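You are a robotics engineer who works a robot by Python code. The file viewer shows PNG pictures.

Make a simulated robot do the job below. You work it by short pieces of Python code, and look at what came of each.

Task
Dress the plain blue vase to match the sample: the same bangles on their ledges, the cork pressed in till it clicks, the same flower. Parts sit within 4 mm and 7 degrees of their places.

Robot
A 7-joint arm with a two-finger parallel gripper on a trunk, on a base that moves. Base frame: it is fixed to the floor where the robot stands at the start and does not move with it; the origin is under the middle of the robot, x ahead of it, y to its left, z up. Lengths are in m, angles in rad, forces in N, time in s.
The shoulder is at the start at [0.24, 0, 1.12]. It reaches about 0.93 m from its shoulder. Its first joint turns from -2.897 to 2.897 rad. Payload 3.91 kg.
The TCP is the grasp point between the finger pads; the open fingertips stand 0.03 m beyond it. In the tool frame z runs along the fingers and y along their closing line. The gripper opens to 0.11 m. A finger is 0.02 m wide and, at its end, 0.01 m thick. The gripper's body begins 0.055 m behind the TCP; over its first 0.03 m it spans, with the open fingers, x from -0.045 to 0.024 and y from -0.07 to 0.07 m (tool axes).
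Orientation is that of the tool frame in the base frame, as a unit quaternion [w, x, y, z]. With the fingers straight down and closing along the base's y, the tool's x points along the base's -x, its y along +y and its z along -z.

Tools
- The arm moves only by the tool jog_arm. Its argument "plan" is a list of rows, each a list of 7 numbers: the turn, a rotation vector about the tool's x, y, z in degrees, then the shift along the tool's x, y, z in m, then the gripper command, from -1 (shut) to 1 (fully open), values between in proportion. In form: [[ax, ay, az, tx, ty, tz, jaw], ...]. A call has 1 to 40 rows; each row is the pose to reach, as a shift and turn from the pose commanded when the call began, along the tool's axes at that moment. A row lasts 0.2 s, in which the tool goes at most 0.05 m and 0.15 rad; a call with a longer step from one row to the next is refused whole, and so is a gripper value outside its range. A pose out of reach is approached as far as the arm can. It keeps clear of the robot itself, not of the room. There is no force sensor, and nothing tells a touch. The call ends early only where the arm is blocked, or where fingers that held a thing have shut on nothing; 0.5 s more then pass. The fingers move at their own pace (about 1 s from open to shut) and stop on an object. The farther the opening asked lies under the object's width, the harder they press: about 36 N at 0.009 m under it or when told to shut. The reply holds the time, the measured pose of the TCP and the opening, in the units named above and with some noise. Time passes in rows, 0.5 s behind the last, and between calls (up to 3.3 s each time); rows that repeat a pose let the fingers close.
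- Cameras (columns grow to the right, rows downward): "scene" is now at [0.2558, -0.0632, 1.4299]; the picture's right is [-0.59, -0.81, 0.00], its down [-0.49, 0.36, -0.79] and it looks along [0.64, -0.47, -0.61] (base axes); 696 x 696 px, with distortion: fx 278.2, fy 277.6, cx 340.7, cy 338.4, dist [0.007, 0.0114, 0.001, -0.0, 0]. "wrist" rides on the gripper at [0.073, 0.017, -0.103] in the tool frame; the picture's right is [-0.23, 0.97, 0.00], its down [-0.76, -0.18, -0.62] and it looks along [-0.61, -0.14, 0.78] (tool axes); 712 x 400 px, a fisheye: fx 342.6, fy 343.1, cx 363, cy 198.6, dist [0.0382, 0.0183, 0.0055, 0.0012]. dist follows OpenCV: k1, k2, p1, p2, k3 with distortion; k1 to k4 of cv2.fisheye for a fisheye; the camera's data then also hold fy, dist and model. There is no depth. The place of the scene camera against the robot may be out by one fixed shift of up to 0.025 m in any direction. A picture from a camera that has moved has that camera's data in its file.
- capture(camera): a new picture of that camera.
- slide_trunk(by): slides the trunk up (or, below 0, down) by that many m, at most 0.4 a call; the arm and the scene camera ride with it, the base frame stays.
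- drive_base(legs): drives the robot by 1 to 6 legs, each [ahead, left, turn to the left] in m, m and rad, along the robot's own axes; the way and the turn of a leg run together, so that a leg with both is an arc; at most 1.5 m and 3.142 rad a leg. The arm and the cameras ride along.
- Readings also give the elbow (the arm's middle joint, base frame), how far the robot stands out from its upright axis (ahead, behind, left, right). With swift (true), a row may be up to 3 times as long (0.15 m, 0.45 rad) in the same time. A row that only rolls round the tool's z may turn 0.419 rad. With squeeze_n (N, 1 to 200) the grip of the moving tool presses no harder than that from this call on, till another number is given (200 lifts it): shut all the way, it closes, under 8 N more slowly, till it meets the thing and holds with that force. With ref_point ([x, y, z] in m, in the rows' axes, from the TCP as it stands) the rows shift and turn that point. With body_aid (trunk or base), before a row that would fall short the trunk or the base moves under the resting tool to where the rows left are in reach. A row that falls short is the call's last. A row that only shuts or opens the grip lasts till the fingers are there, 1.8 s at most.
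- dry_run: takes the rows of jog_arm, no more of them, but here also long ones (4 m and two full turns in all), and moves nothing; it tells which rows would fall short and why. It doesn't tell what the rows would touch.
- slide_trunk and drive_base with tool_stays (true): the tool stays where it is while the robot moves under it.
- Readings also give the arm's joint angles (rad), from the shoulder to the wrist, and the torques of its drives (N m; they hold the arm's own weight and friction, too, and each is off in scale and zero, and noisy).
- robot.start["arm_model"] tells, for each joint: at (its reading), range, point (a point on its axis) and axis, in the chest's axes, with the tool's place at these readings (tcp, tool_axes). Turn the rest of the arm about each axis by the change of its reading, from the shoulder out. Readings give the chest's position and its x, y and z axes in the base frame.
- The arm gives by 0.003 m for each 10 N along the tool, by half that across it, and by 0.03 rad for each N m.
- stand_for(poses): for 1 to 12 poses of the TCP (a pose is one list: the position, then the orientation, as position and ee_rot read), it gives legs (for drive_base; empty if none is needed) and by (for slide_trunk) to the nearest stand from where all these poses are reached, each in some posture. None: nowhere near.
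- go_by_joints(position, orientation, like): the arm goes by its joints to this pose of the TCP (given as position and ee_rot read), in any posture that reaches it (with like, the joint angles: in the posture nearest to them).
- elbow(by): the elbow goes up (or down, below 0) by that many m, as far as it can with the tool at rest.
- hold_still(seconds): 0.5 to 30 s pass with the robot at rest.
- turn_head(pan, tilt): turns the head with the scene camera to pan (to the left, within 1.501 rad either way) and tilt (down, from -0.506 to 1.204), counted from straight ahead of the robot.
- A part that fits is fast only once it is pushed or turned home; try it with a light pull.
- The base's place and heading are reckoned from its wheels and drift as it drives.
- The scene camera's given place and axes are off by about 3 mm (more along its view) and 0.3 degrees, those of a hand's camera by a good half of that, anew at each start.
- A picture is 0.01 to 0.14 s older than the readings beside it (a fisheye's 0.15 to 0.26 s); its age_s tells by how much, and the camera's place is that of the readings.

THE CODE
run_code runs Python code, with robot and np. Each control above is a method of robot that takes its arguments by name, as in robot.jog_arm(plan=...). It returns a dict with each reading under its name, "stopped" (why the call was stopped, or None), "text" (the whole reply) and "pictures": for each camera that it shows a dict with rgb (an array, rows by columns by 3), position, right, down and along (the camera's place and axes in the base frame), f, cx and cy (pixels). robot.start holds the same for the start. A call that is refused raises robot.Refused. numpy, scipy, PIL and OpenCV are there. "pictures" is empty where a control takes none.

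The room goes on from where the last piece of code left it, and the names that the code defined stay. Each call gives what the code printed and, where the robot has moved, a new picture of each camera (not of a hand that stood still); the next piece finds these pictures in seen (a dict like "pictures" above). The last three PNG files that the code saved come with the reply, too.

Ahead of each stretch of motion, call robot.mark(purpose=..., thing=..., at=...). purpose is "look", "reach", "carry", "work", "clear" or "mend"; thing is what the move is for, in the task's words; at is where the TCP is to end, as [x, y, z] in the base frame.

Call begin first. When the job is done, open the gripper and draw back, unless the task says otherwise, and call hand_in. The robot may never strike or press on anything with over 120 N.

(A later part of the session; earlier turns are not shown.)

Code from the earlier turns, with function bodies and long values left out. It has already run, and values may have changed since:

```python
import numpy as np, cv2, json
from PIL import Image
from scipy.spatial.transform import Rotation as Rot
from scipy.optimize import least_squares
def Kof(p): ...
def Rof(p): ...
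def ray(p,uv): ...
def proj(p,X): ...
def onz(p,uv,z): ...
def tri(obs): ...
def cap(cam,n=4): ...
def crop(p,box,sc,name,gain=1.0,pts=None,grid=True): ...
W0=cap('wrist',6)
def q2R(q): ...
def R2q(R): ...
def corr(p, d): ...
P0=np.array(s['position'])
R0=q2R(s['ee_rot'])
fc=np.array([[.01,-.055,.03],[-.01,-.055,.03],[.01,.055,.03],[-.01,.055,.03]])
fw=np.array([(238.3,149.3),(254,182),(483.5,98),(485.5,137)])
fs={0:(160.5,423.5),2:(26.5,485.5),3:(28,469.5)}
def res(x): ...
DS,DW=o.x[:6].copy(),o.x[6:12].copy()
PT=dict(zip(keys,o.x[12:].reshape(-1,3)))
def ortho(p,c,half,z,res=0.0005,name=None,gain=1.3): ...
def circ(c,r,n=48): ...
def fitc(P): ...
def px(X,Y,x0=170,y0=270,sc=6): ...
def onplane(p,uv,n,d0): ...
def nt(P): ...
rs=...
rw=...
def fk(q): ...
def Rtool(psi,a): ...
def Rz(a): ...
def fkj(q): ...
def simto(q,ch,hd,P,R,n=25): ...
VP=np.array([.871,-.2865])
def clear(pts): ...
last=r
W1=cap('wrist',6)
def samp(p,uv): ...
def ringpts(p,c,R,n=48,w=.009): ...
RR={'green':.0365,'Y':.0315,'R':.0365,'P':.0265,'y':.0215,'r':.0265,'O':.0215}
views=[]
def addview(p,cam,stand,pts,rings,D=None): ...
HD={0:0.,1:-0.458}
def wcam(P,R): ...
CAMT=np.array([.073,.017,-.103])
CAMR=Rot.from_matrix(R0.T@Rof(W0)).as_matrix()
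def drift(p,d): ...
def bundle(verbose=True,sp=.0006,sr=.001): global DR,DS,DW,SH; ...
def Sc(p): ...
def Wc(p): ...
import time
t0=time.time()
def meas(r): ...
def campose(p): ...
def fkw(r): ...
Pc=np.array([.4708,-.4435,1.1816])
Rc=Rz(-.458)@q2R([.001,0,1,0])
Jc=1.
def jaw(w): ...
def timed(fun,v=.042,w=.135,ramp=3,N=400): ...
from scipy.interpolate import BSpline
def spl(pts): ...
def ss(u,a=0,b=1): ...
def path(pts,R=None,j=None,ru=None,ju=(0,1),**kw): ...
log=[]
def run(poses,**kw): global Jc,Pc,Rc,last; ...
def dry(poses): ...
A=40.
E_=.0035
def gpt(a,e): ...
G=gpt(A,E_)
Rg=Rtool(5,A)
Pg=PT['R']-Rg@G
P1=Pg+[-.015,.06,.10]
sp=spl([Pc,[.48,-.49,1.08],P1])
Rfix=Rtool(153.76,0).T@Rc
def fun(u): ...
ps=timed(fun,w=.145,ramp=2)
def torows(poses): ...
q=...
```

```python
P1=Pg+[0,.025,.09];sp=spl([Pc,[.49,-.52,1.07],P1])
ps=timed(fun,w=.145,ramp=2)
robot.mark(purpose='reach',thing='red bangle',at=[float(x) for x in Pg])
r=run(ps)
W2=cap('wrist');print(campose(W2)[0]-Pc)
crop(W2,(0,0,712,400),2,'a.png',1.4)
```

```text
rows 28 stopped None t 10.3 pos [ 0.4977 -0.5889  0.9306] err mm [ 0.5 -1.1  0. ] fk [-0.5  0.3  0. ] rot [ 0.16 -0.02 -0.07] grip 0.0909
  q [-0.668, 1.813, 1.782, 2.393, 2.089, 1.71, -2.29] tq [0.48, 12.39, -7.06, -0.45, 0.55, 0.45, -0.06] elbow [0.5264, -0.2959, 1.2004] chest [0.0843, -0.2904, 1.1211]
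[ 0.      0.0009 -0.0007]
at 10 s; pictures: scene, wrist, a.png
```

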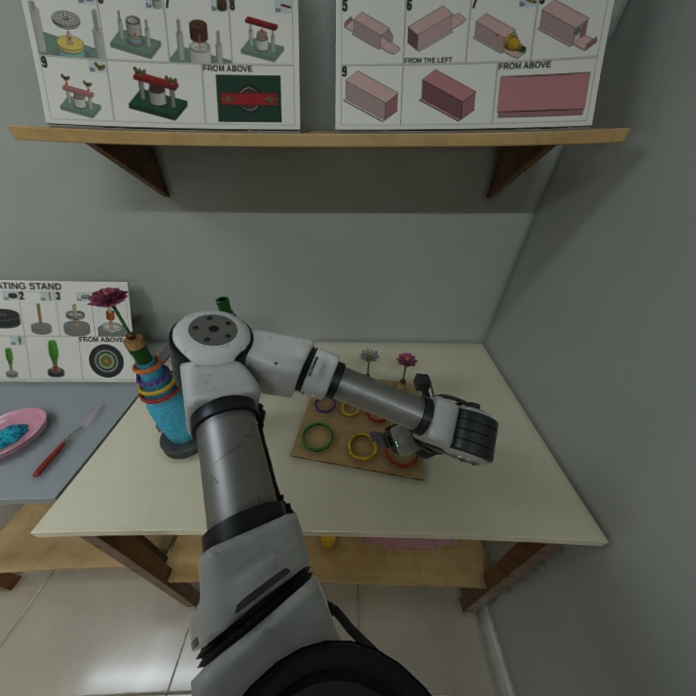

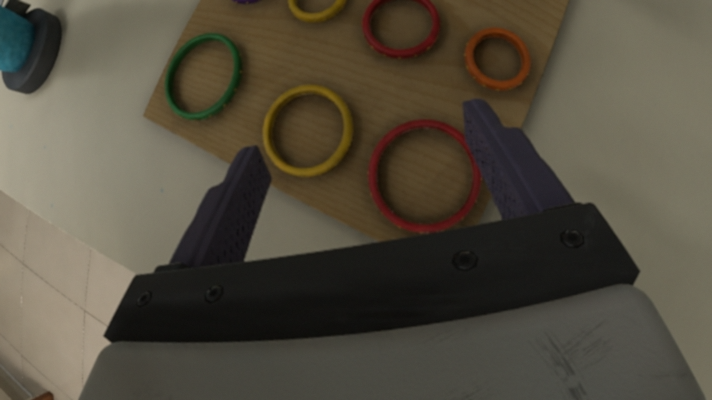

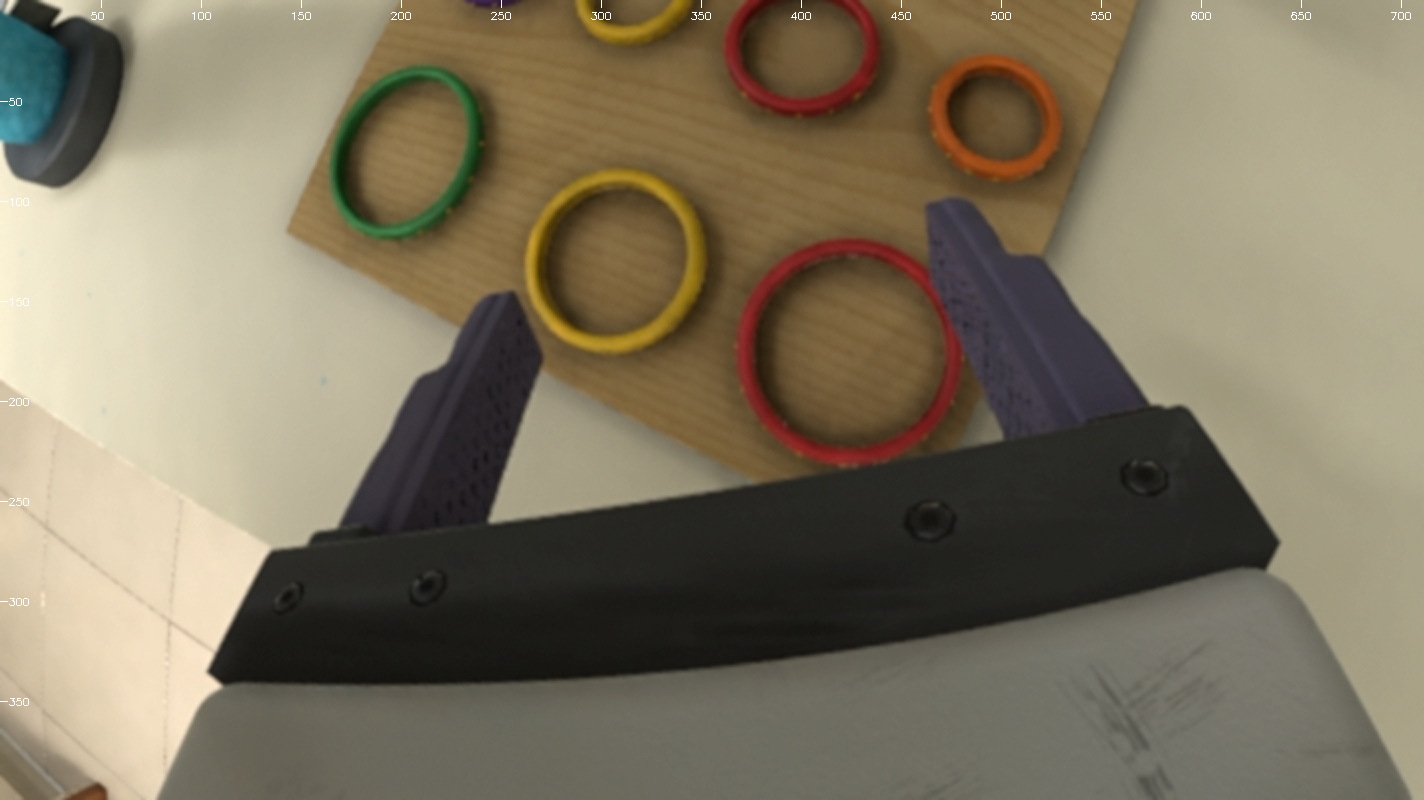

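```python
def best(p,r):
    # blend the picture's noisy pose with the commanded and read poses
    Pp,Rp=campose(p);Pm,Rm=meas(r);Pf,Rf=fkw(r)
    P=.25*Pp+.25*Pm+.5*Pf;R=Rot.from_matrix(np.array([Rp,Rm,Rf])).mean([1,1,1]).as_matrix()
    q=wcam(P,R);q['rgb']=p['rgb'];q['P']=P;q['R']=R;return q
print(np.degrees(Rot.from_matrix(campose(W2)[1]@Rc.T).as_rotvec()),np.degrees(Rot.from_matrix(fkw(r)[1]@Rc.T).as_rotvec()))
W2b=best(W2,r)
addview(W2b,'w',1,{'nl':px(287,232,0,0,2),'speck':px(104,411,0,0,2)},['green','Y','R','O','r'])
print(proj(Wc(W2b),[PT['nl'],PT['speck']]),views[-1]['pts'])
del views[-1]['pts']['speck']
bundle(sp=.0007,sr=.0015)
crop(W2,(350,20,550,245),5,'a.png',1.7)
S2=cap('scene');crop(S2,(80,280,220,460),6,'b.png',1.5)
crop(W1,(610,20,712,150),8,'c.png',1.7)
```

```text
[ 0.1725  0.0086 -0.1875] [ 0.0937  0.0054 -0.1111]
w green 45 [ 0.6116 -0.441   0.0361]
w Y 46 [ 0.5482 -0.5346  0.0313]
w R 31 [ 0.5063 -0.6162  0.0366]
w O 48 [ 0.5876 -0.6805  0.0212]
w r 33 [ 0.6242 -0.6121  0.0266]
[[139.0549 113.6495]
 [  8.5674 124.8313]] {'nl': (143.0, 115.5), 'speck': (51.5, 205.0)}
cost 26.551283248863143 139 DS [ 0.0007 -0.0009  0.0035 -0.0023  0.005  -0.0004] DW [ 0.0015  0.001   0.003   0.002  -0.0007 -0.0027] SH [ 0.0069 -0.0055 -0.0003] DR [-0.0024 -0.0031 -0.0051]
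[[ 0.0001  0.      0.     -0.0002  0.0003 -0.0002]
 [ 0.0001  0.0003 -0.0002 -0.0003 -0.0008 -0.0005]
 [-0.0001 -0.0001  0.0001  0.      0.0002  0.0002]
 [ 0.     -0.0003  0.0003  0.001  -0.0001 -0.0007]
 [ 0.0001  0.0001 -0.0001 -0.      0.0003  0.0005]]
cork [ 0.7704 -0.5378  0.839 ] [0.0019 0.0013 0.0022]
fl [ 0.8367 -0.5149  0.807 ] [0.002  0.0013 0.0019]
fr [ 0.6787 -0.7785  0.8068] [0.0017 0.0018 0.002 ]
mb [ 0.6679 -0.7083  0.8573] [0.0017 0.0019 0.0024]
mf [ 0.6678 -0.7079  0.945 ] [0.0017 0.0022 0.002 ]
mouth [ 0.8637 -0.2927  1.0983] [0.0032 0.0015 0.0017]
nl [ 0.592  -0.3659  0.8066] [0.001  0.0009 0.0018]
nr [ 0.4332 -0.6283  0.8065] [0.0009 0.0012 0.0019]
speck [ 0.6423 -0.0775  0.7965] [0.0024 0.002  0.0041]
tabcorner [0.6247 0.1255 0.796 ] [0.0031 0.0027 0.0051]
wb [ 0.7187 -0.6223  0.8584] [0.0018 0.0016 0.0022]
wf [ 0.7213 -0.6241  0.9433] [0.0019 0.002  0.002 ]
green [ 0.6129 -0.44    0.8134] 0.0365 [0.001  0.0008 0.0003] 0.0017
Y [ 0.5486 -0.5336  0.8134] 0.0314 [0.0008 0.0007 0.0003] 0.0017
R [ 0.5063 -0.616   0.8134] 0.0367 [0.0008 0.0008 0.0003] 0.0017
P [ 0.7035 -0.4897  0.8134] 0.0263 [0.0013 0.0009 0.0004] 0.0017
y [ 0.663  -0.5483  0.8134] 0.021 [0.0012 0.0009 0.0004] 0.0017
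r [ 0.6248 -0.6123  0.8134] 0.0266 [0.0011 0.0008 0.0003] 0.0017
O [ 0.5878 -0.6809  0.8134] 0.0212 [0.001  0.001  0.0003] 0.0017
at 10 s; pictures: a.png, b.png, c.png
```

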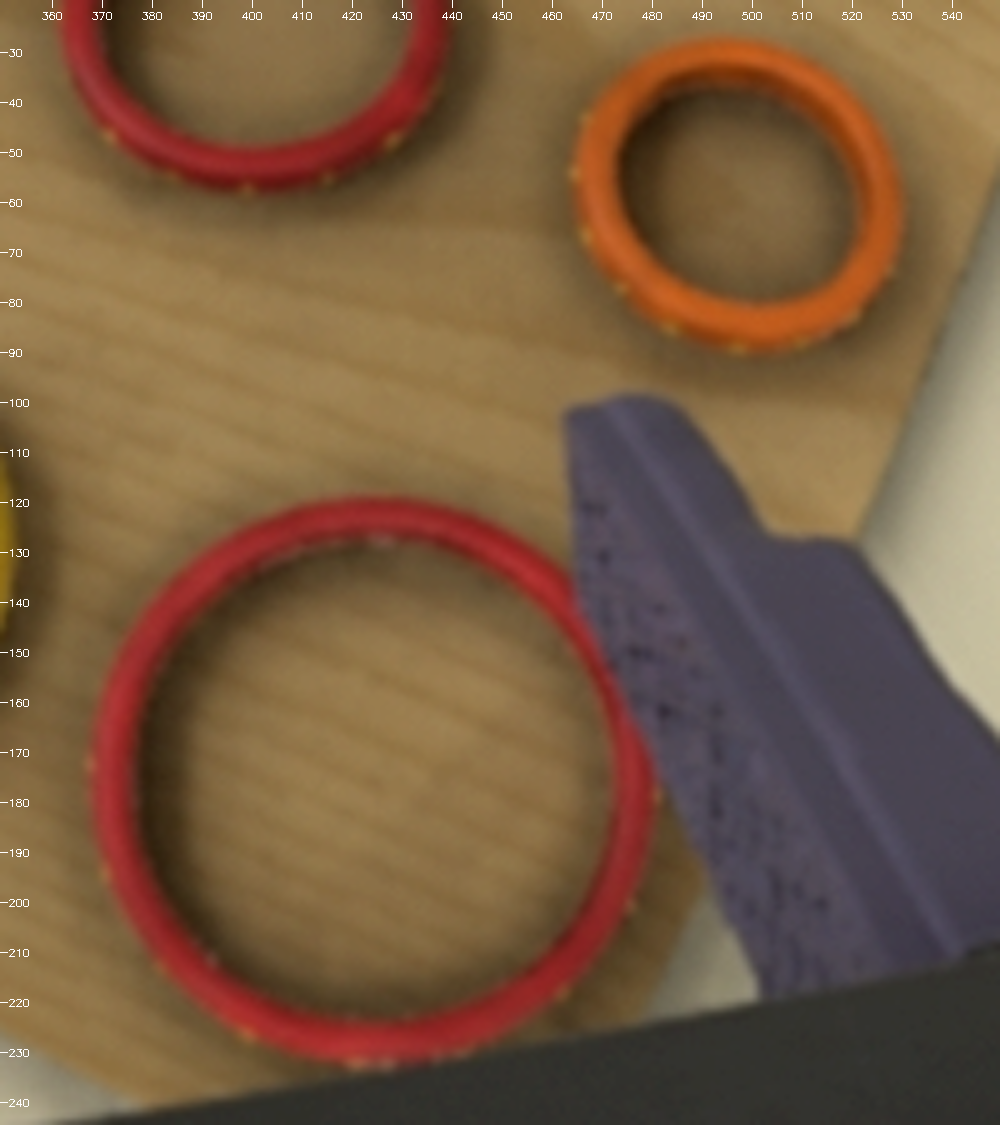

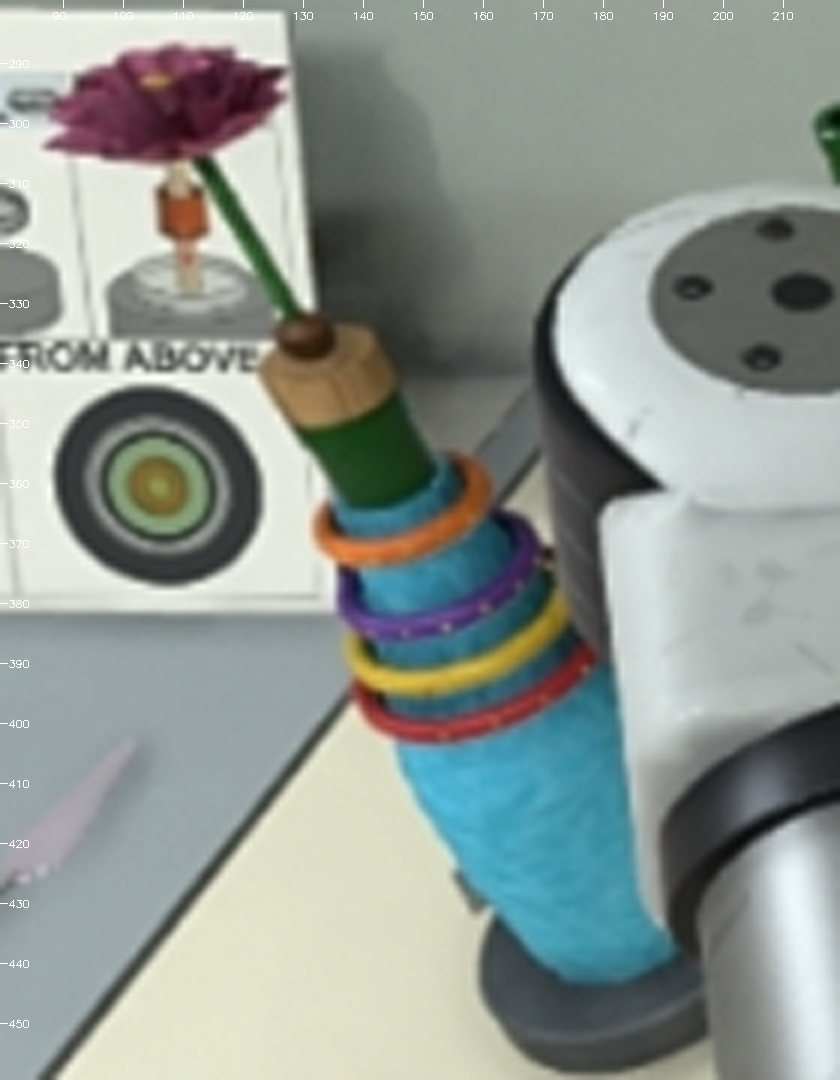

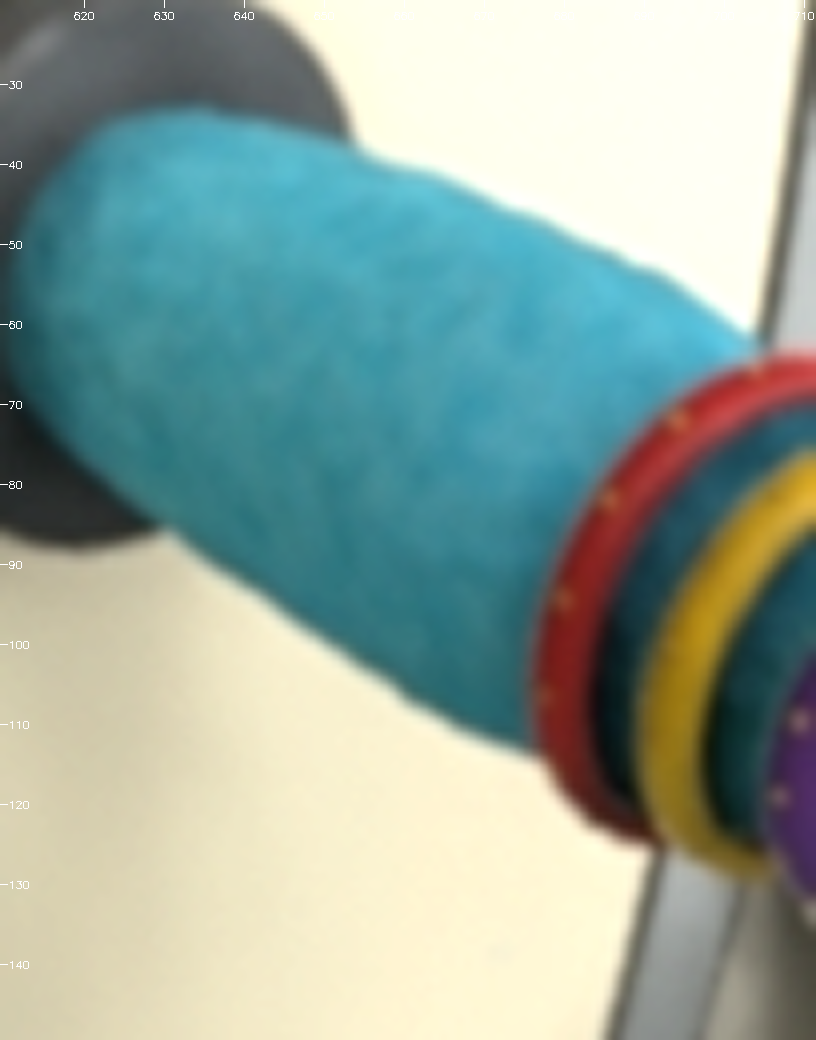

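```python
Pg=PT['R']-Rg@G+[.0003,0,0]
robot.mark(purpose='reach',thing='red bangle',at=[float(x) for x in Pg])
r=run(path([Pg+[0,0,.05],Pg+[0,0,.02],Pg],v=.025))
W3=best(cap('wrist'),r)
addview(W3,'w',1,{},['Y','R','green'])
bundle(sp=.0006,sr=.0015)
print('ring in tool',W3['R'].T@(PT['R']-W3['P']),G)
def fcs(w): return np.array([[x,y,.03] for y in(-w/2,w/2) for x in(.01,-.01)])
crop(W3,(180,40,560,270),3,'a.png',1.7,pts=np.vstack([proj(Wc(W3),circ(PT['R'],RR['R'])),proj(Wc(W3),W3['P']+fcs(r['grip_width'])@W3['R'].T)]))
```

```text
rows 7 stopped None t 12.1 pos [ 0.4946 -0.6181  0.84  ] err mm [ 0.2 -1.   0.7] fk [-0.3 -0.5  0.7] rot [ 0.16 -0.13 -0.07] grip 0.0909
  q [-0.515, 1.665, 2.0, 2.257, 2.278, 1.681, -2.377] tq [0.65, 13.44, -6.89, 0.8, 0.58, 0.48, -0.09] elbow [0.5363, -0.3463, 1.1426] chest [0.0843, -0.2904, 1.1211]
w Y 43 [ 0.5474 -0.5368  0.0306]
w R 26 [ 0.5064 -0.6158  0.036 ]
w green 24 [ 0.6105 -0.4434  0.0353]
cost 37.64588124169926 148 DS [ 0.0005 -0.0013  0.0041 -0.0022  0.005   0.0004] DW [ 0.0016  0.0009  0.0028  0.0019 -0.0009 -0.0022] SH [ 0.0052 -0.0055  0.0003] DR [-0.0021 -0.001  -0.0046]
[[ 0.0001 -0.      0.     -0.0002  0.0004 -0.0001]
 [ 0.0001  0.0002 -0.0001 -0.0004 -0.0007 -0.0005]
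 [-0.0001 -0.      0.     -0.0001 -0.      0.0001]
 [ 0.0001 -0.0004  0.0002  0.0015  0.0007 -0.0008]
 [ 0.0002 -0.0001  0.0007 -0.0002  0.0005  0.0004]
 [ 0.      0.0001 -0.0014  0.0001 -0.0006  0.0003]]
cork [ 0.7717 -0.5376  0.8373] [0.0016 0.0013 0.002 ]
fl [ 0.8382 -0.5146  0.8053] [0.0017 0.0013 0.0016]
fr [ 0.6794 -0.779   0.8051] [0.0015 0.0016 0.0017]
mb [ 0.6688 -0.7087  0.8556] [0.0015 0.0018 0.0022]
mf [ 0.6687 -0.7084  0.9437] [0.0016 0.0021 0.0019]
mouth [ 0.8654 -0.2918  1.0979] [0.003  0.0014 0.0016]
nl [ 0.5926 -0.365   0.8048] [0.0009 0.0009 0.0014]
nr [ 0.4331 -0.6284  0.8048] [0.0008 0.001  0.0016]
speck [ 0.643  -0.0754  0.7953] [0.0023 0.0018 0.004 ]
tabcorner [0.6251 0.1281 0.7953] [0.003  0.0024 0.005 ]
wb [ 0.7197 -0.6225  0.8568] [0.0016 0.0015 0.002 ]
wf [ 0.7224 -0.6243  0.942 ] [0.0017 0.0019 0.0018]
green [ 0.6137 -0.4392  0.8115] 0.0365 [0.0008 0.0007 0.0003] 0.0013
Y [ 0.549  -0.5339  0.8115] 0.0315 [0.0006 0.0006 0.0002] 0.0013
R [ 0.5067 -0.6159  0.8115] 0.0368 [0.0006 0.0005 0.0002] 0.0013
P [ 0.7047 -0.4894  0.8115] 0.0264 [0.001  0.0008 0.0004] 0.0013
y [ 0.6639 -0.5482  0.8115] 0.0211 [0.0009 0.0007 0.0004] 0.0013
r [ 0.6256 -0.6125  0.8115] 0.0267 [0.0008 0.0006 0.0003] 0.0013
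O [ 0.5884 -0.6814  0.8115] 0.0213 [0.0008 0.0007 0.0003] 0.0013
ring in tool [-0.0086 -0.0005  0.0299] [-0.0073  0.      0.0277]
at 12 s; pictures: scene, wrist, a.png
```

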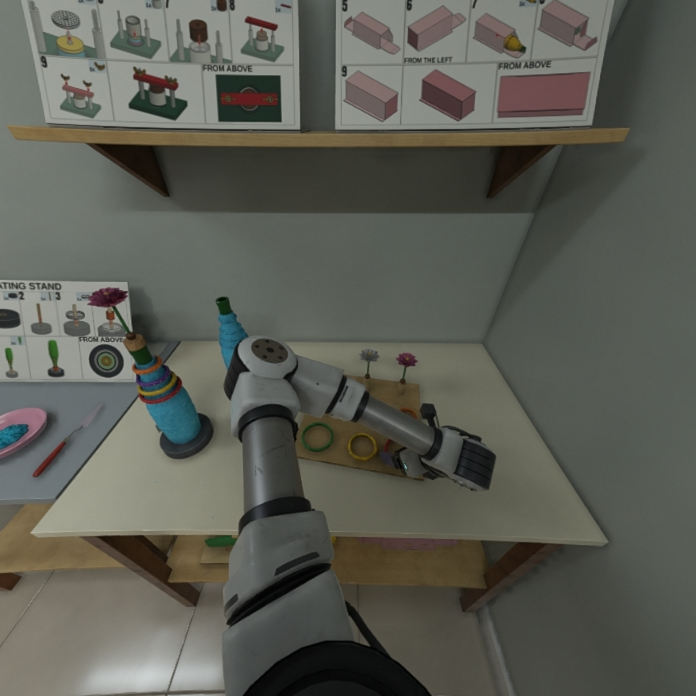

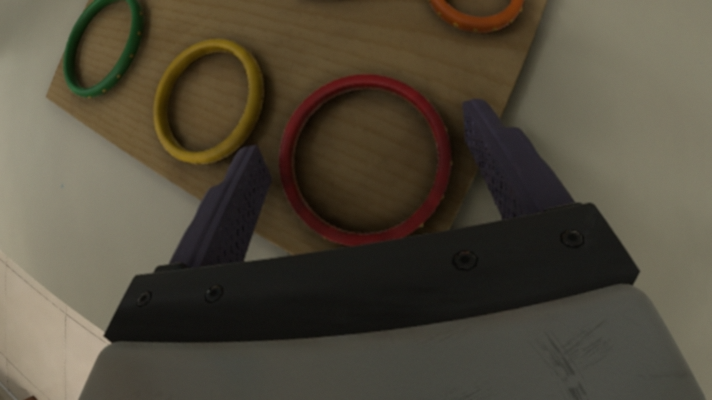

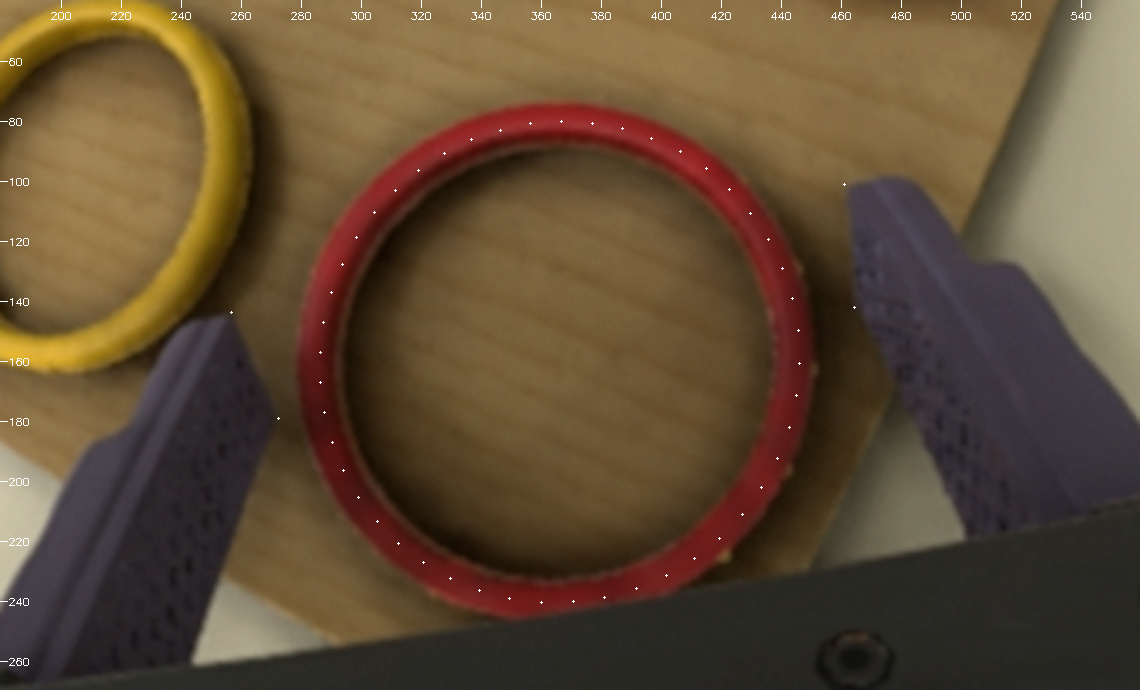

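```python
def fkw(r):
    p,R,_=fk(np.array(r['joint angles']));Rh=Rz(-.458);tr=r['trunk travel left (down, up)'];dz=((-tr[0]-.635)+(.0475-tr[1]))/2
    return np.array([.084,-.2895,1.12+(dz if abs(dz)>.0016 else 0)])+Rh@p,Rh@R
W2b=best(W2,log[0][2]);W3=best(cap('wrist'),log[1][2]);print(W2b['P'],W3['P'],log[0][0],log[1][0],last['trunk travel left (down, up)'])
def chroma(a): a=a.astype(np.float32)+3;return a[...,0]/a.sum(-1)-a[...,2]/a.sum(-1)
for k,half in(('R',.043),('Y',.038)):
  for z in(.805,.809,.813):
    a=chroma(ortho(Wc(W2b),PT[k],half,z,.00025,gain=1.));b=cv2.GaussianBlur(chroma(ortho(Wc(W3),PT[k],half,z,.00025,gain=1.)),(0,0),2)
    m=np.zeros(a.shape,np.uint8);cv2.circle(m,(len(a)//2,len(a)//2),len(a)//2,1,-1)
    if k=='R': m[int(len(a)*.88):]=0;m[:int(len(a)*.62),int(len(a)*.8):]=0
    cc,M=cv2.findTransformECC(a,b,np.eye(2,3,dtype=np.float32),cv2.MOTION_AFFINE,(3,200,1e-6),m,3)
    c=np.array([len(a)/2,len(a)/2,1]);print(k,z,round(cc,3),M[0,0],M[1,1],(M@c-c[:2])*.25)
crop(W2,(125,95,165,135),12,'a.png',1.5);crop(W3,(27,76,67,116),12,'b.png',1.7)
Image.fromarray(np.hstack([ortho(Wc(W2b),(.545,-.58),.11,.805,.0003,gain=1.5),ortho(Wc(W3),(.545,-.58),.11,.805,.0003,gain=1.8)])).save('c.png')
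```

```text
[ 0.4971 -0.5877  0.9299] [ 0.4941 -0.6175  0.8394] [ 0.4972 -0.5878  0.9306] [ 0.4944 -0.6171  0.8393] [-0.635, 0.048]
R 0.805 0.95 1.0015036 0.99458396 [-1.2538 -0.6588]
R 0.809 0.949 0.989769 0.9875987 [-0.5903 -0.3661]
R 0.813 0.95 0.9796339 0.9782305 [ 0.1242 -0.0611]
Y 0.805 0.911 0.9905406 0.9634047 [-0.4536 -0.3251]
Y 0.809 0.922 0.98828256 0.96022904 [0.7879 0.4033]
Y 0.813 0.933 0.9802139 0.9663637 [2.1035 0.9623]
at 12 s; pictures: a.png, b.png, c.png
```

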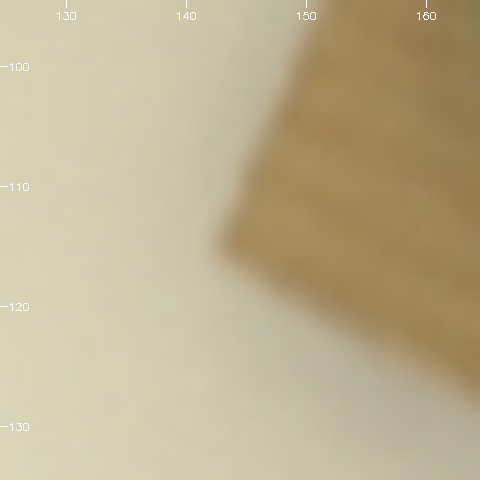

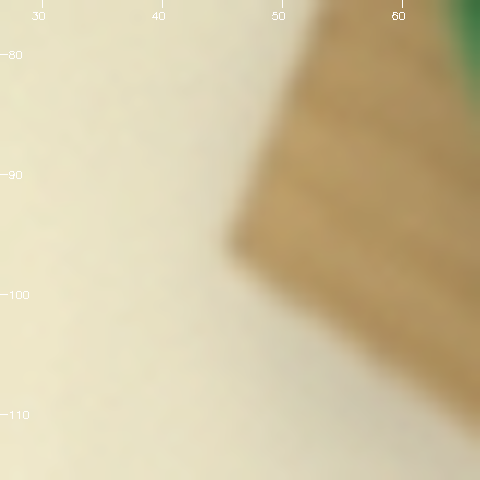

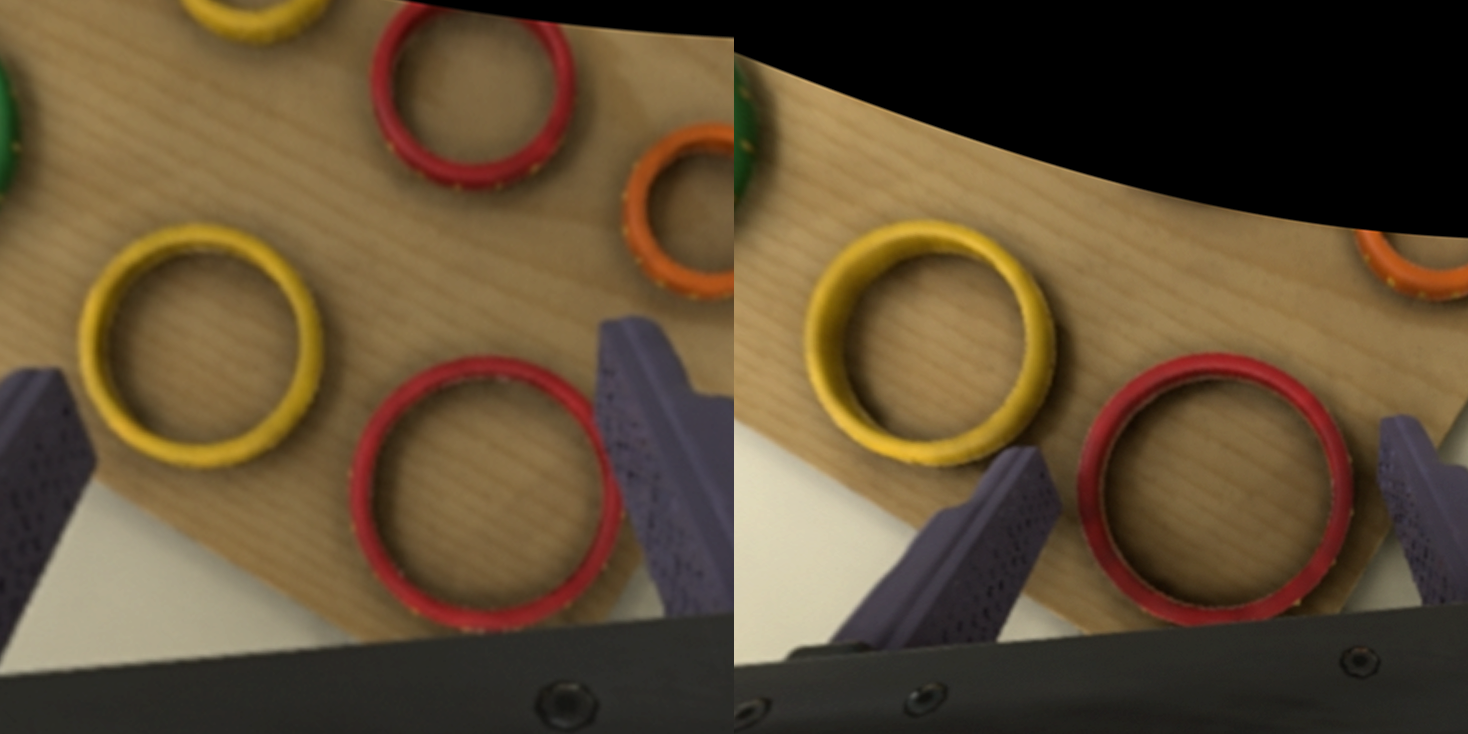

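```python
from scipy.ndimage import gaussian_filter1d as g1
def edge(p,A_,B_,feat,sign=0,n=81,sg=2):
    X=np.linspace(A_,B_,n);uv=proj(p,X) if len(A_)==3 else X;v=feat(samp(p,uv));g=g1(v,sg,order=1);g=np.abs(g) if sign==0 else g*sign;i=np.argmax(g[3:-3])+3
    a=i;b=i
    while a>0 and g[a]>.5*g[i]:a-=1
    while b<n-1 and g[b]>.5*g[i]:b+=1
    w=np.clip(g[a:b+1]-.5*g[i],1e-12,None);return (uv[a:b+1]*w[:,None]).sum(0)/w.sum(),g[i]
blue=lambda v:v[:,2]
def line_d(p,a,b,us,z):
    a,b=PT[a],PT[b];d=(b-a)/np.linalg.norm(b-a);n=np.array([-d[1],d[0],0])
    return np.array([(onz(p,[edge(p,a+(b-a)*u-n*.012,a+(b-a)*u+n*.012,blue)[0]],z)[0]-a)@n for u in us])
for z in(.801,.804,.807):
    print(z,[np.round([1e3*line_d(Wc(w),*e,z).mean() for e in(('nl','fl',np.linspace(.02,.12,8)),('nr','fr',np.linspace(.42,.52,8)),('nl','nr',np.linspace(.05,.4,8)))],2) for w in(W1,W2b,W3)])
redf=lambda v:v[:,0]-1.28*v[:,1]
for z in(.808,.811,.814):
  for w in(W1,W2b,W3):
    p=Wc(w);uv=[]
    for t in np.radians(np.r_[np.arange(-20,160,6),np.arange(215,265,6)]):
        d=np.array([np.cos(t),np.sin(t),0]);uv.append(edge(p,PT['R']+d*.0365,PT['R']+d*.0435,redf,-1,sg=4)[0])
    print(z,np.array(fitc(onz(p,uv,z)))*1e3)
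def hp(a): a=np.log(a[...,1].astype(np.float32)+3);return cv2.GaussianBlur(a,(0,0),2)-cv2.GaussianBlur(a,(0,0),8)
for z in(.801,.804,.807):
    a=hp(ortho(Wc(W2b),PT['R'],.043,z,.00025,gain=1.5));b=hp(ortho(Wc(W3),PT['R'],.043,z,.00025,gain=1.5));m=np.zeros(a.shape,np.uint8);cv2.circle(m,(len(a)//2,len(a)//2),95,1,-1)
    cc,M=cv2.findTransformECC(a,b,np.eye(2,3,dtype=np.float32),cv2.MOTION_AFFINE,(3,200,1e-6),m,3);nv=np.array([-.512,.859]);print(z,cc,nv@M[:,:2]@nv)
```

```text
0.801 [array([ 1.21, -3.8 , -0.03]), array([ 5.73, -4.19, -1.45]), array([ 5.78, -4.17, -0.7 ])]
0.804 [array([ 0.47, -2.6 , -0.87]), array([ 2.55, -3.58, -1.01]), array([ 0.3 , -3.73,  0.21])]
0.807 [array([-0.28, -1.4 , -1.7 ]), array([-0.64, -2.98, -0.58]), array([-5.18, -3.29,  1.11])]
0.808 [ 507.7199 -619.1168   40.5547]
0.808 [ 506.9315 -615.6946   40.601 ]
0.808 [ 507.5899 -614.5256   40.4582]
0.811 [ 507.1404 -617.7136   40.2987]
0.811 [ 506.6899 -615.5867   40.1031]
0.811 [ 507.1335 -614.9578   39.6708]
0.814 [ 506.561  -616.3104   40.0427]
0.814 [ 506.4484 -615.4788   39.6051]
0.814 [ 506.6771 -615.39     38.8834]
0.801 0.9041686985780548 0.9976815882166028
0.804 0.9028233351708093 0.9904917227625848
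0.807 0.8991781382493355 0.9832100699554681
at 12 s; pictures: none, as the robot has not moved
```

```python
Pg=np.array([.5077,-.6146,.8070])-Rg@G+[.0005,0,0];print(Pg-Pc)
robot.mark(purpose='reach',thing='red bangle',at=[float(x) for x in Pg])
ps=path([Pg],v=.012);ps+=[(Pg,Rg,jaw(.066))]
r=run(ps,squeeze_n=18)
W4=best(cap('wrist'),r)
def outer(p,c,R,feat,ang,sign=-1,w=.0035):
    uv=[]
    for t in np.radians(ang):
        d=np.array([np.cos(t),np.sin(t),0]);uv.append(edge(p,c+d*(R-w),c+d*(R+w),feat,sign,sg=4)[0])
    return np.array(uv)
angs=np.r_[np.arange(-60,70,6),np.arange(125,155,6),np.arange(218,245,6)]
uv4=outer(Wc(W4),np.array([.5077,-.6146,.8070]),.0405,redf,angs)
for z in(.804,.807,.81):print(z,np.array(fitc(onz(Wc(W4),uv4,z)))*1e3)
crop(W4,(180,40,560,270),3,'a.png',1.9,pts=np.vstack([uv4,proj(Wc(W4),W4['P']+fcs(r['grip_width'])@W4['R'].T)]))
```

```text
[ 0.0016  0.0014 -0.0064]
rows 3 stopped None t 13.8 pos [ 0.4941 -0.6163  0.838 ] err mm [-1.9 -0.6  5.1] fk [-1.7 -0.9  3.7] rot [ 0.03 -0.39  0.  ] grip 0.078
  q [-0.517, 1.66, 2.005, 2.257, 2.286, 1.681, -2.381] tq [-0.28, 9.68, -2.51, 0.04, -0.59, -1.01, -0.1] elbow [0.5349, -0.3466, 1.1371] chest [0.0829, -0.2909, 1.1204]
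0.804 [ 508.6998 -614.0251   42.0318]
0.807 [ 508.2166 -614.4367   41.2244]
0.81 [ 507.7335 -614.8483   40.4171]
at 14 s; pictures: scene, wrist, a.png
```

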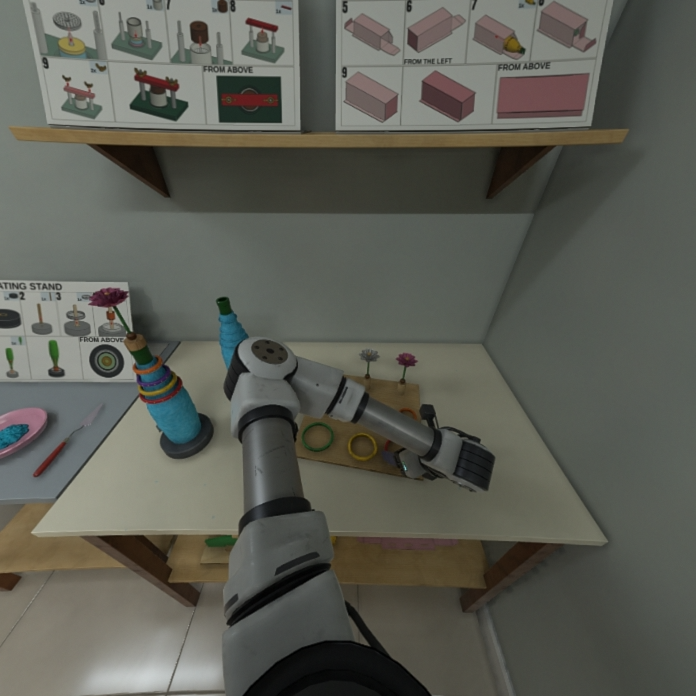

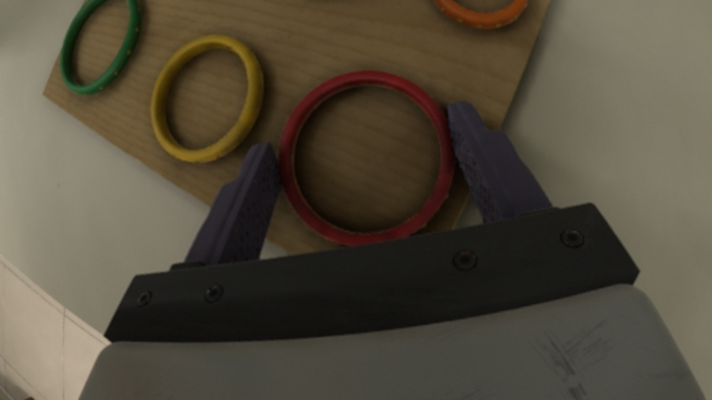

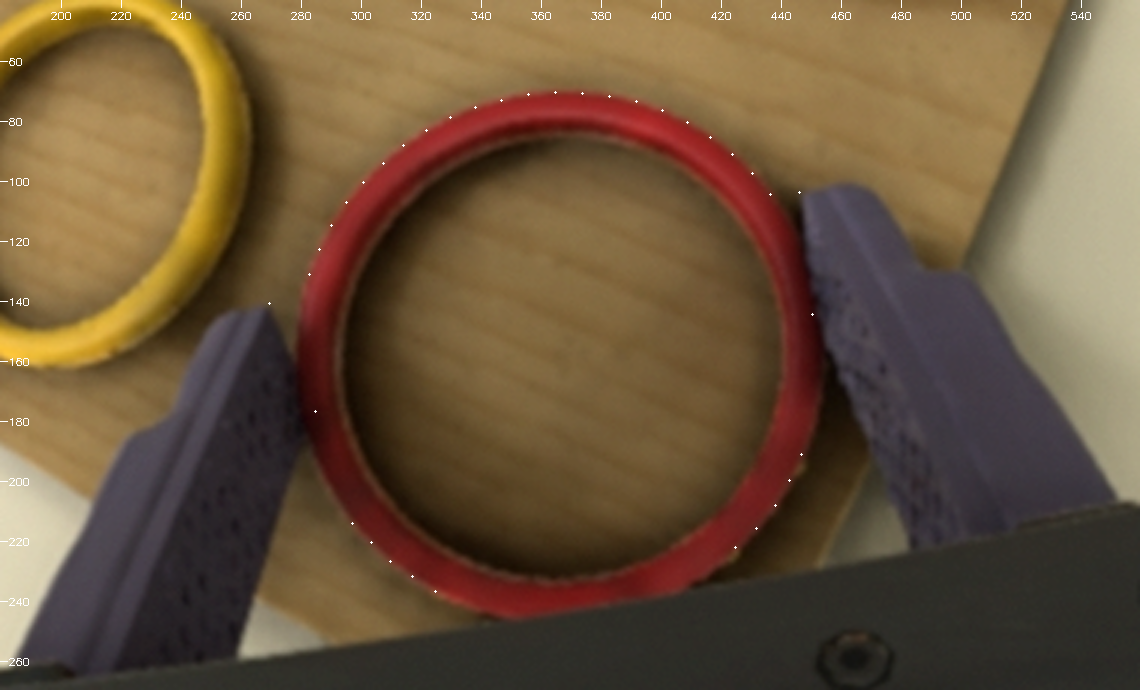

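```python
w=cap('wrist');print(np.abs(w['rgb'].astype(float)-W4['rgb']).mean(),w['age_s']);w=best(w,last)
uv=outer(Wc(w),np.array([.5077,-.6146,.8070]),.0412,redf,angs);print(np.array(fitc(onz(Wc(w),uv,.8115)))*1e3)
Gr=w['R'].T@(np.r_[fitc(onz(Wc(w),uv,.8115))[:2],.8115]-w['P']);print(Gr)
Rv=Rtool(20,A);M=np.array([.8645,-.2925,1.098])
Pt=M+[0,0,.025]-Rv@Gr
ps=path([Pc+[0,0,.12],np.array([.66,-.47,1.16]),Pt+[-.05,-.04,.015],Pt],Rv,ru=(.1,.95));dry(ps)
robot.mark(purpose='carry',thing='red bangle',at=[float(x) for x in np.r_[M[:2],.983]-Rv@Gr])
r=run(ps)
W5=best(cap('wrist'),r)
crop(W5,(180,20,560,270),3,'a.png',1.5)
```

```text
0.7172717696629214 0.19
[ 507.4677 -615.0534   40.043 ]
[-0.0064 -0.0003  0.0286]
19 every row is in reach
rows 19 stopped None t 18.1 pos [ 0.8521 -0.298   1.1487] err mm [ 0.2 -0.6 -0.3] fk [ 0.1  0.7 -1.5] rot [-0.21 -0.03 -0.23] grip 0.0779
  q [-1.208, 1.848, 1.395, 1.456, 1.923, 1.436, -1.084] tq [-0.3, 18.42, -8.56, -1.58, 0.82, -0.51, -0.05] elbow [0.4498, -0.128, 1.2257] chest [0.0843, -0.2906, 1.1198]
at 18 s; pictures: scene, wrist, a.png
```

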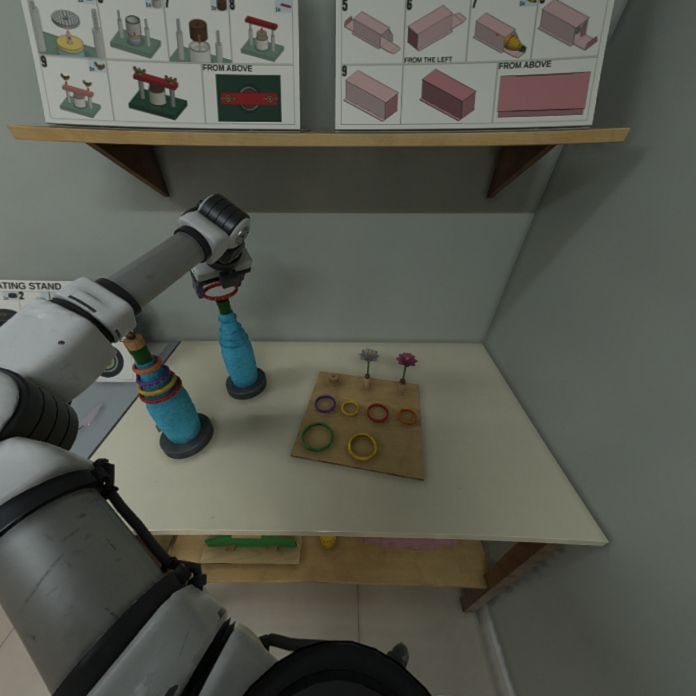

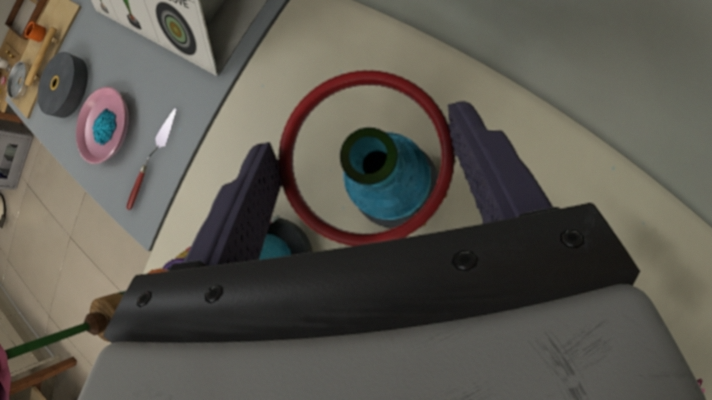

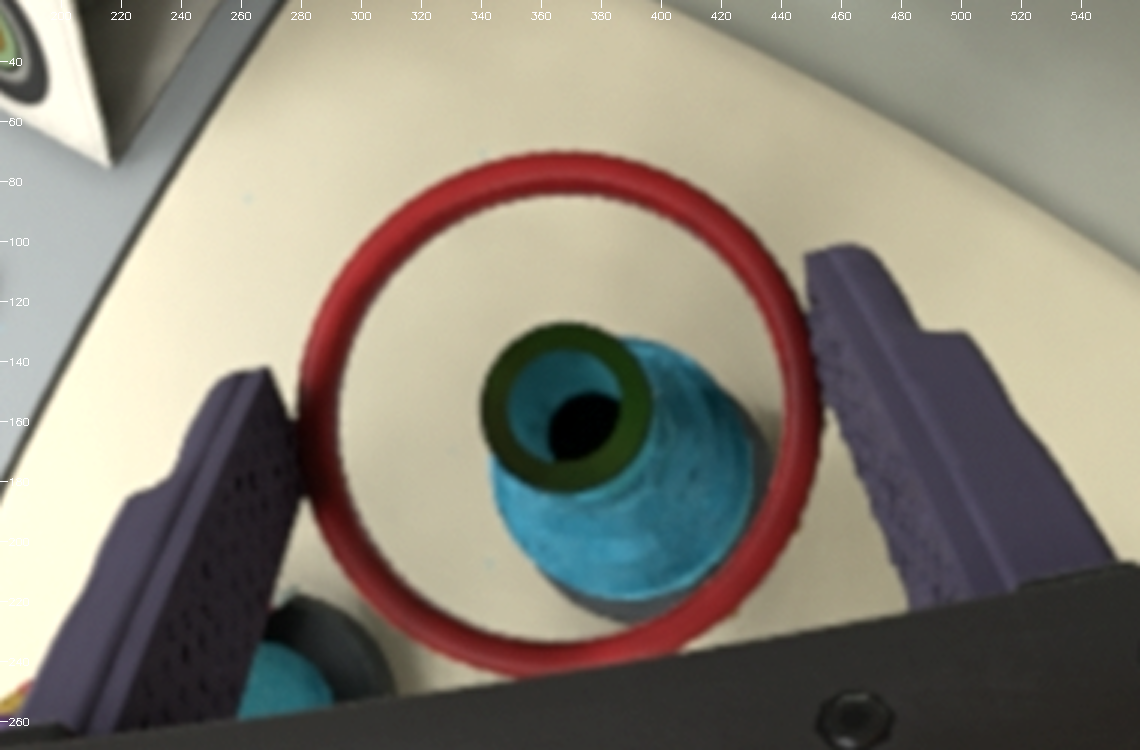

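```python
lum=lambda v:v.sum(1)
ALL=np.arange(0,360,8)
def mouthfit(w,z,c=None,R=.015,angs=ALL):
    p=Wc(w);c=np.r_[(M if c is None else c)[:2],z]
    for it,ww in enumerate((.005,.003,.002)):
        uv=outer(p,c,R,blue,angs,+1,ww);x,y,R=fitc(onz(p,uv,z));c=np.array([x,y,z])
    return c,R,uv
c,R_,uv=mouthfit(W5,1.098,onz(Wc(W5),[(368.3,155.5)],1.098)[0]);print('mouth',c,R_)
uvi=outer(Wc(W5),c,.0097,blue,np.arange(-20,170,8),-1,.002);print('inner',np.array(fitc(onz(Wc(W5),uvi,1.098))))
cr=W5['P']+W5['R']@Gr;uo=outer(Wc(W5),cr,.040,redf,angs+15);ui=outer(Wc(W5),cr,.034,redf,ALL,+1);print('ring',cr,np.array(fitc(onz(Wc(W5),uo,cr[2]))),np.array(fitc(onz(Wc(W5),ui,cr[2]-.003))))
ub=outer(Wc(W5),np.r_[c[:2],.95],.038,lambda v:v[:,2]-v[:,0],np.arange(130,360,8),-1,.005);print('body',np.array(fitc(onz(Wc(W5),ub,.95))))
crop(W5,(270,60,470,260),5,'a.png',1.5,pts=np.vstack([uv,uvi,uo,ui,ub]))
S5=cap('scene');crop(S5,(180,250,280,370),8,'b.png',1.6,pts=np.vstack([proj(Sc(S5),circ(cr,.037,24)),proj(Sc(S5),circ(c,R_,12))]+[proj(Sc(S5),circ(np.r_[c[:2],z],rr,24)) for z,rr in((1.0516,.0215),(.982,.0365))]))
```

```text
mouth [ 0.8675 -0.291   1.098 ] 0.014845197003777587
inner [ 0.8676 -0.2909  0.0099]
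ring [ 0.8643 -0.2923  1.122 ] [ 0.8642 -0.2922  0.04  ] [ 0.8641 -0.2924  0.0343]
body [ 0.8678 -0.2907  0.0405]
at 18 s; pictures: a.png, b.png
```

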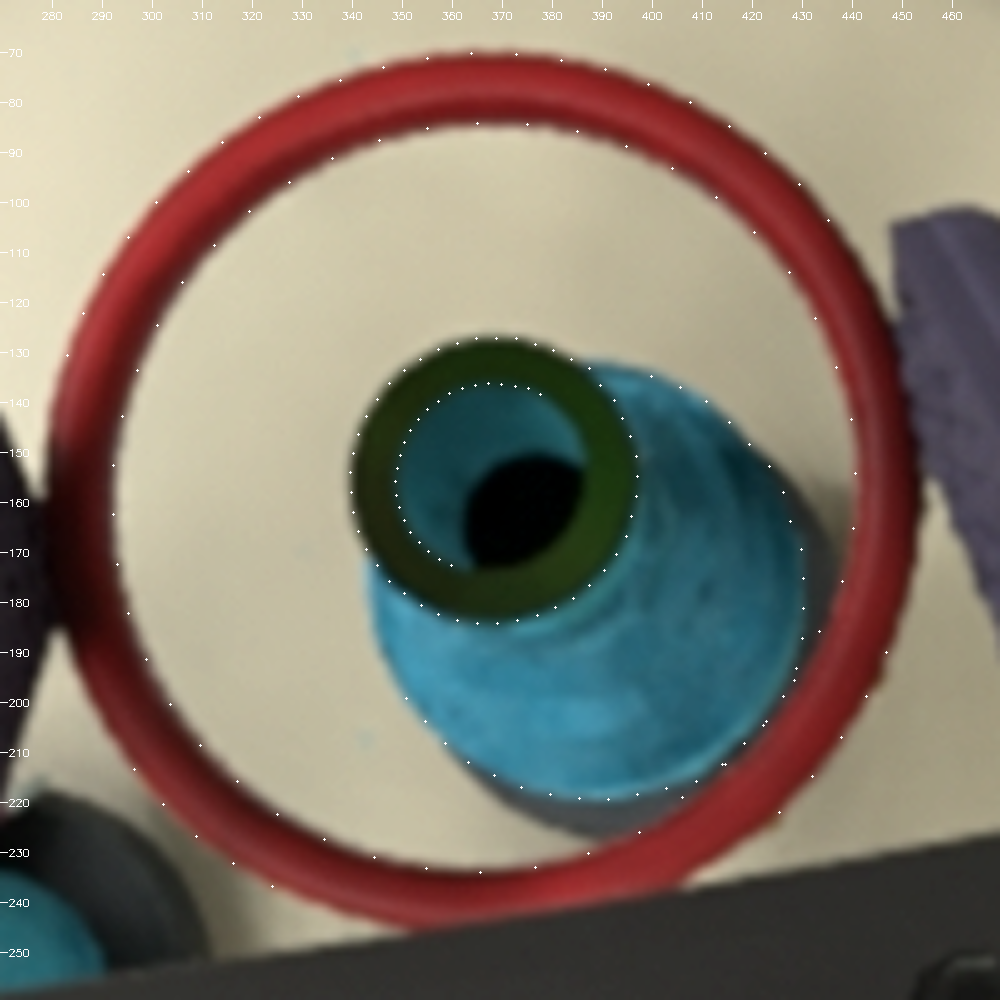

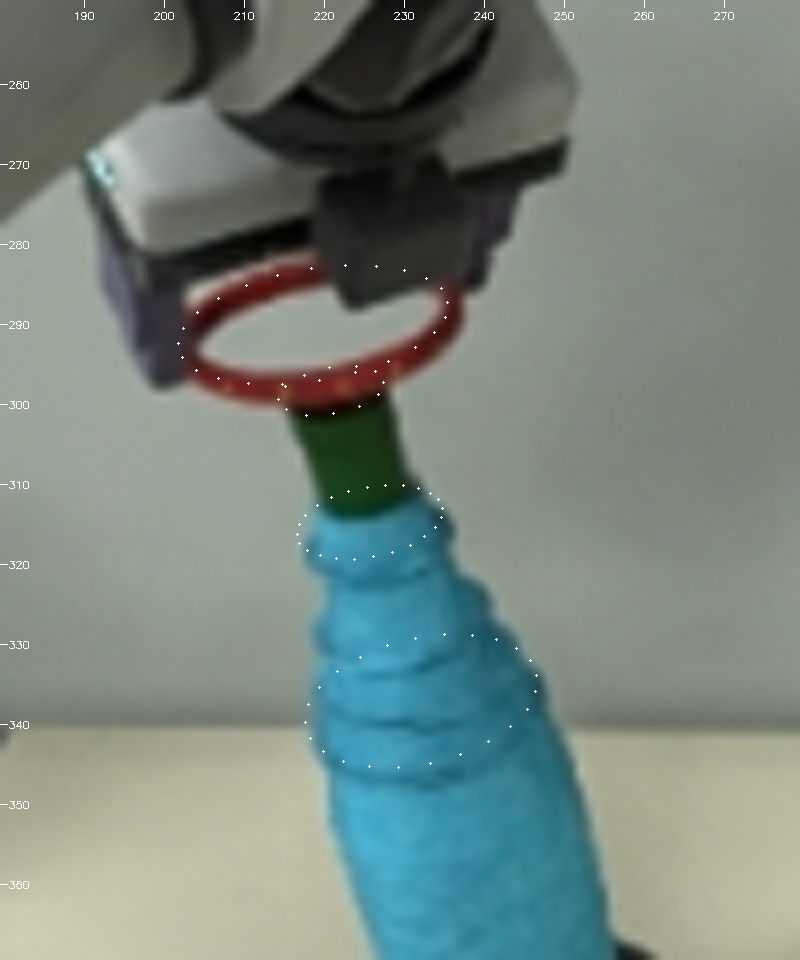

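```python
rs2={'O':[(323,520),(345,548),(400,548),(455,525),(483,490),(465,460)],'P':[(345,600),(380,627),(440,622),(500,592),(533,550)],'Y':[(353,650),(395,680),(460,675),(520,648),(560,612)],'R':[(362,700),(410,730),(480,724),(540,700),(585,665)]}
ZR={}
for k in rs:
    def f(x):
        C=circ([x[0],x[1],x[2]],x[3],2000);r=[]
        uv=proj(views[0]['c'],C);r+=[np.linalg.norm(uv-px(*a),axis=1).min() for a in rs[k]]
        uv=proj(Sc(S2),C);r+=[np.linalg.norm(uv-px(*a,80,280,6),axis=1).min() for a in rs2[k]]
        if k in rw:
            uv=proj(views[1]['c'],C);r+=[np.linalg.norm(uv-px(*a,200,100,5),axis=1).min() for a in rw[k]]
        return r
    oo=least_squares(f,[.736,-.136,{'O':1.05,'P':1.023,'Y':1.003,'R':.982}[k],RR[k]],x_scale=.01,diff_step=1e-4);print(k,oo.x,oo.cost);ZR[k]=oo.x[2]
print('bead',tri([(views[0]['c'],px(266,379)),(Sc(S2),px(306,336,80,280,6))]))
print('mouth',tri([(views[0]['c'],views[0]['pts']['mouth']),(views[2]['c'],views[2]['pts']['mouth']),(views[3]['c'],views[3]['pts']['mouth']),(Wc(W5),proj(Wc(W5),c)[0])]))
M=np.array([.8676,-.2909,1.097]);d=np.r_[M[:2]-[.8642,-.2923],0]
r=run(path([Pc+d+[0,0,-.01],Pc+d+[0,0,-.05],Pc+d+[0,0,-.107]],v=.025))
W6=best(cap('wrist'),r);crop(W6,(180,0,560,270),3,'a.png',1.5)
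```

```text
O [ 0.737  -0.1367  1.0499  0.0231] 0.46796722306830213
P [ 0.7345 -0.1367  1.0212  0.0272] 0.6433329232513019
Y [ 0.7332 -0.1367  1.0022  0.0323] 1.6133783384564973
R [ 0.734  -0.1362  0.9811  0.0372] 1.4792567953199098
bead (array([ 0.7363, -0.1364,  1.1203]), [np.float64(0.00017881097058914595), np.float64(0.0001788109705888743)])
mouth (array([ 0.8672, -0.2916,  1.0972]), [np.float64(0.0008857721527750916), np.float64(0.00027672853980751467), np.float64(0.00019642622340961587), np.float64(0.0008032791337242483)])
rows 7 stopped None t 20.5 pos [ 0.8542 -0.2963  1.0414] err mm [-1.1 -0.3 -0.6] fk [-0.6  1.  -0.1] rot [-0.21 -0.03 -0.23] grip 0.0779
  q [-1.234, 1.717, 1.518, 1.555, 2.065, 1.337, -1.194] tq [0.02, 18.61, -9.4, -1.26, 0.66, -0.46, -0.01] elbow [0.4549, -0.1101, 1.1753] chest [0.0843, -0.2906, 1.1198]
at 21 s; pictures: scene, wrist, a.png
```

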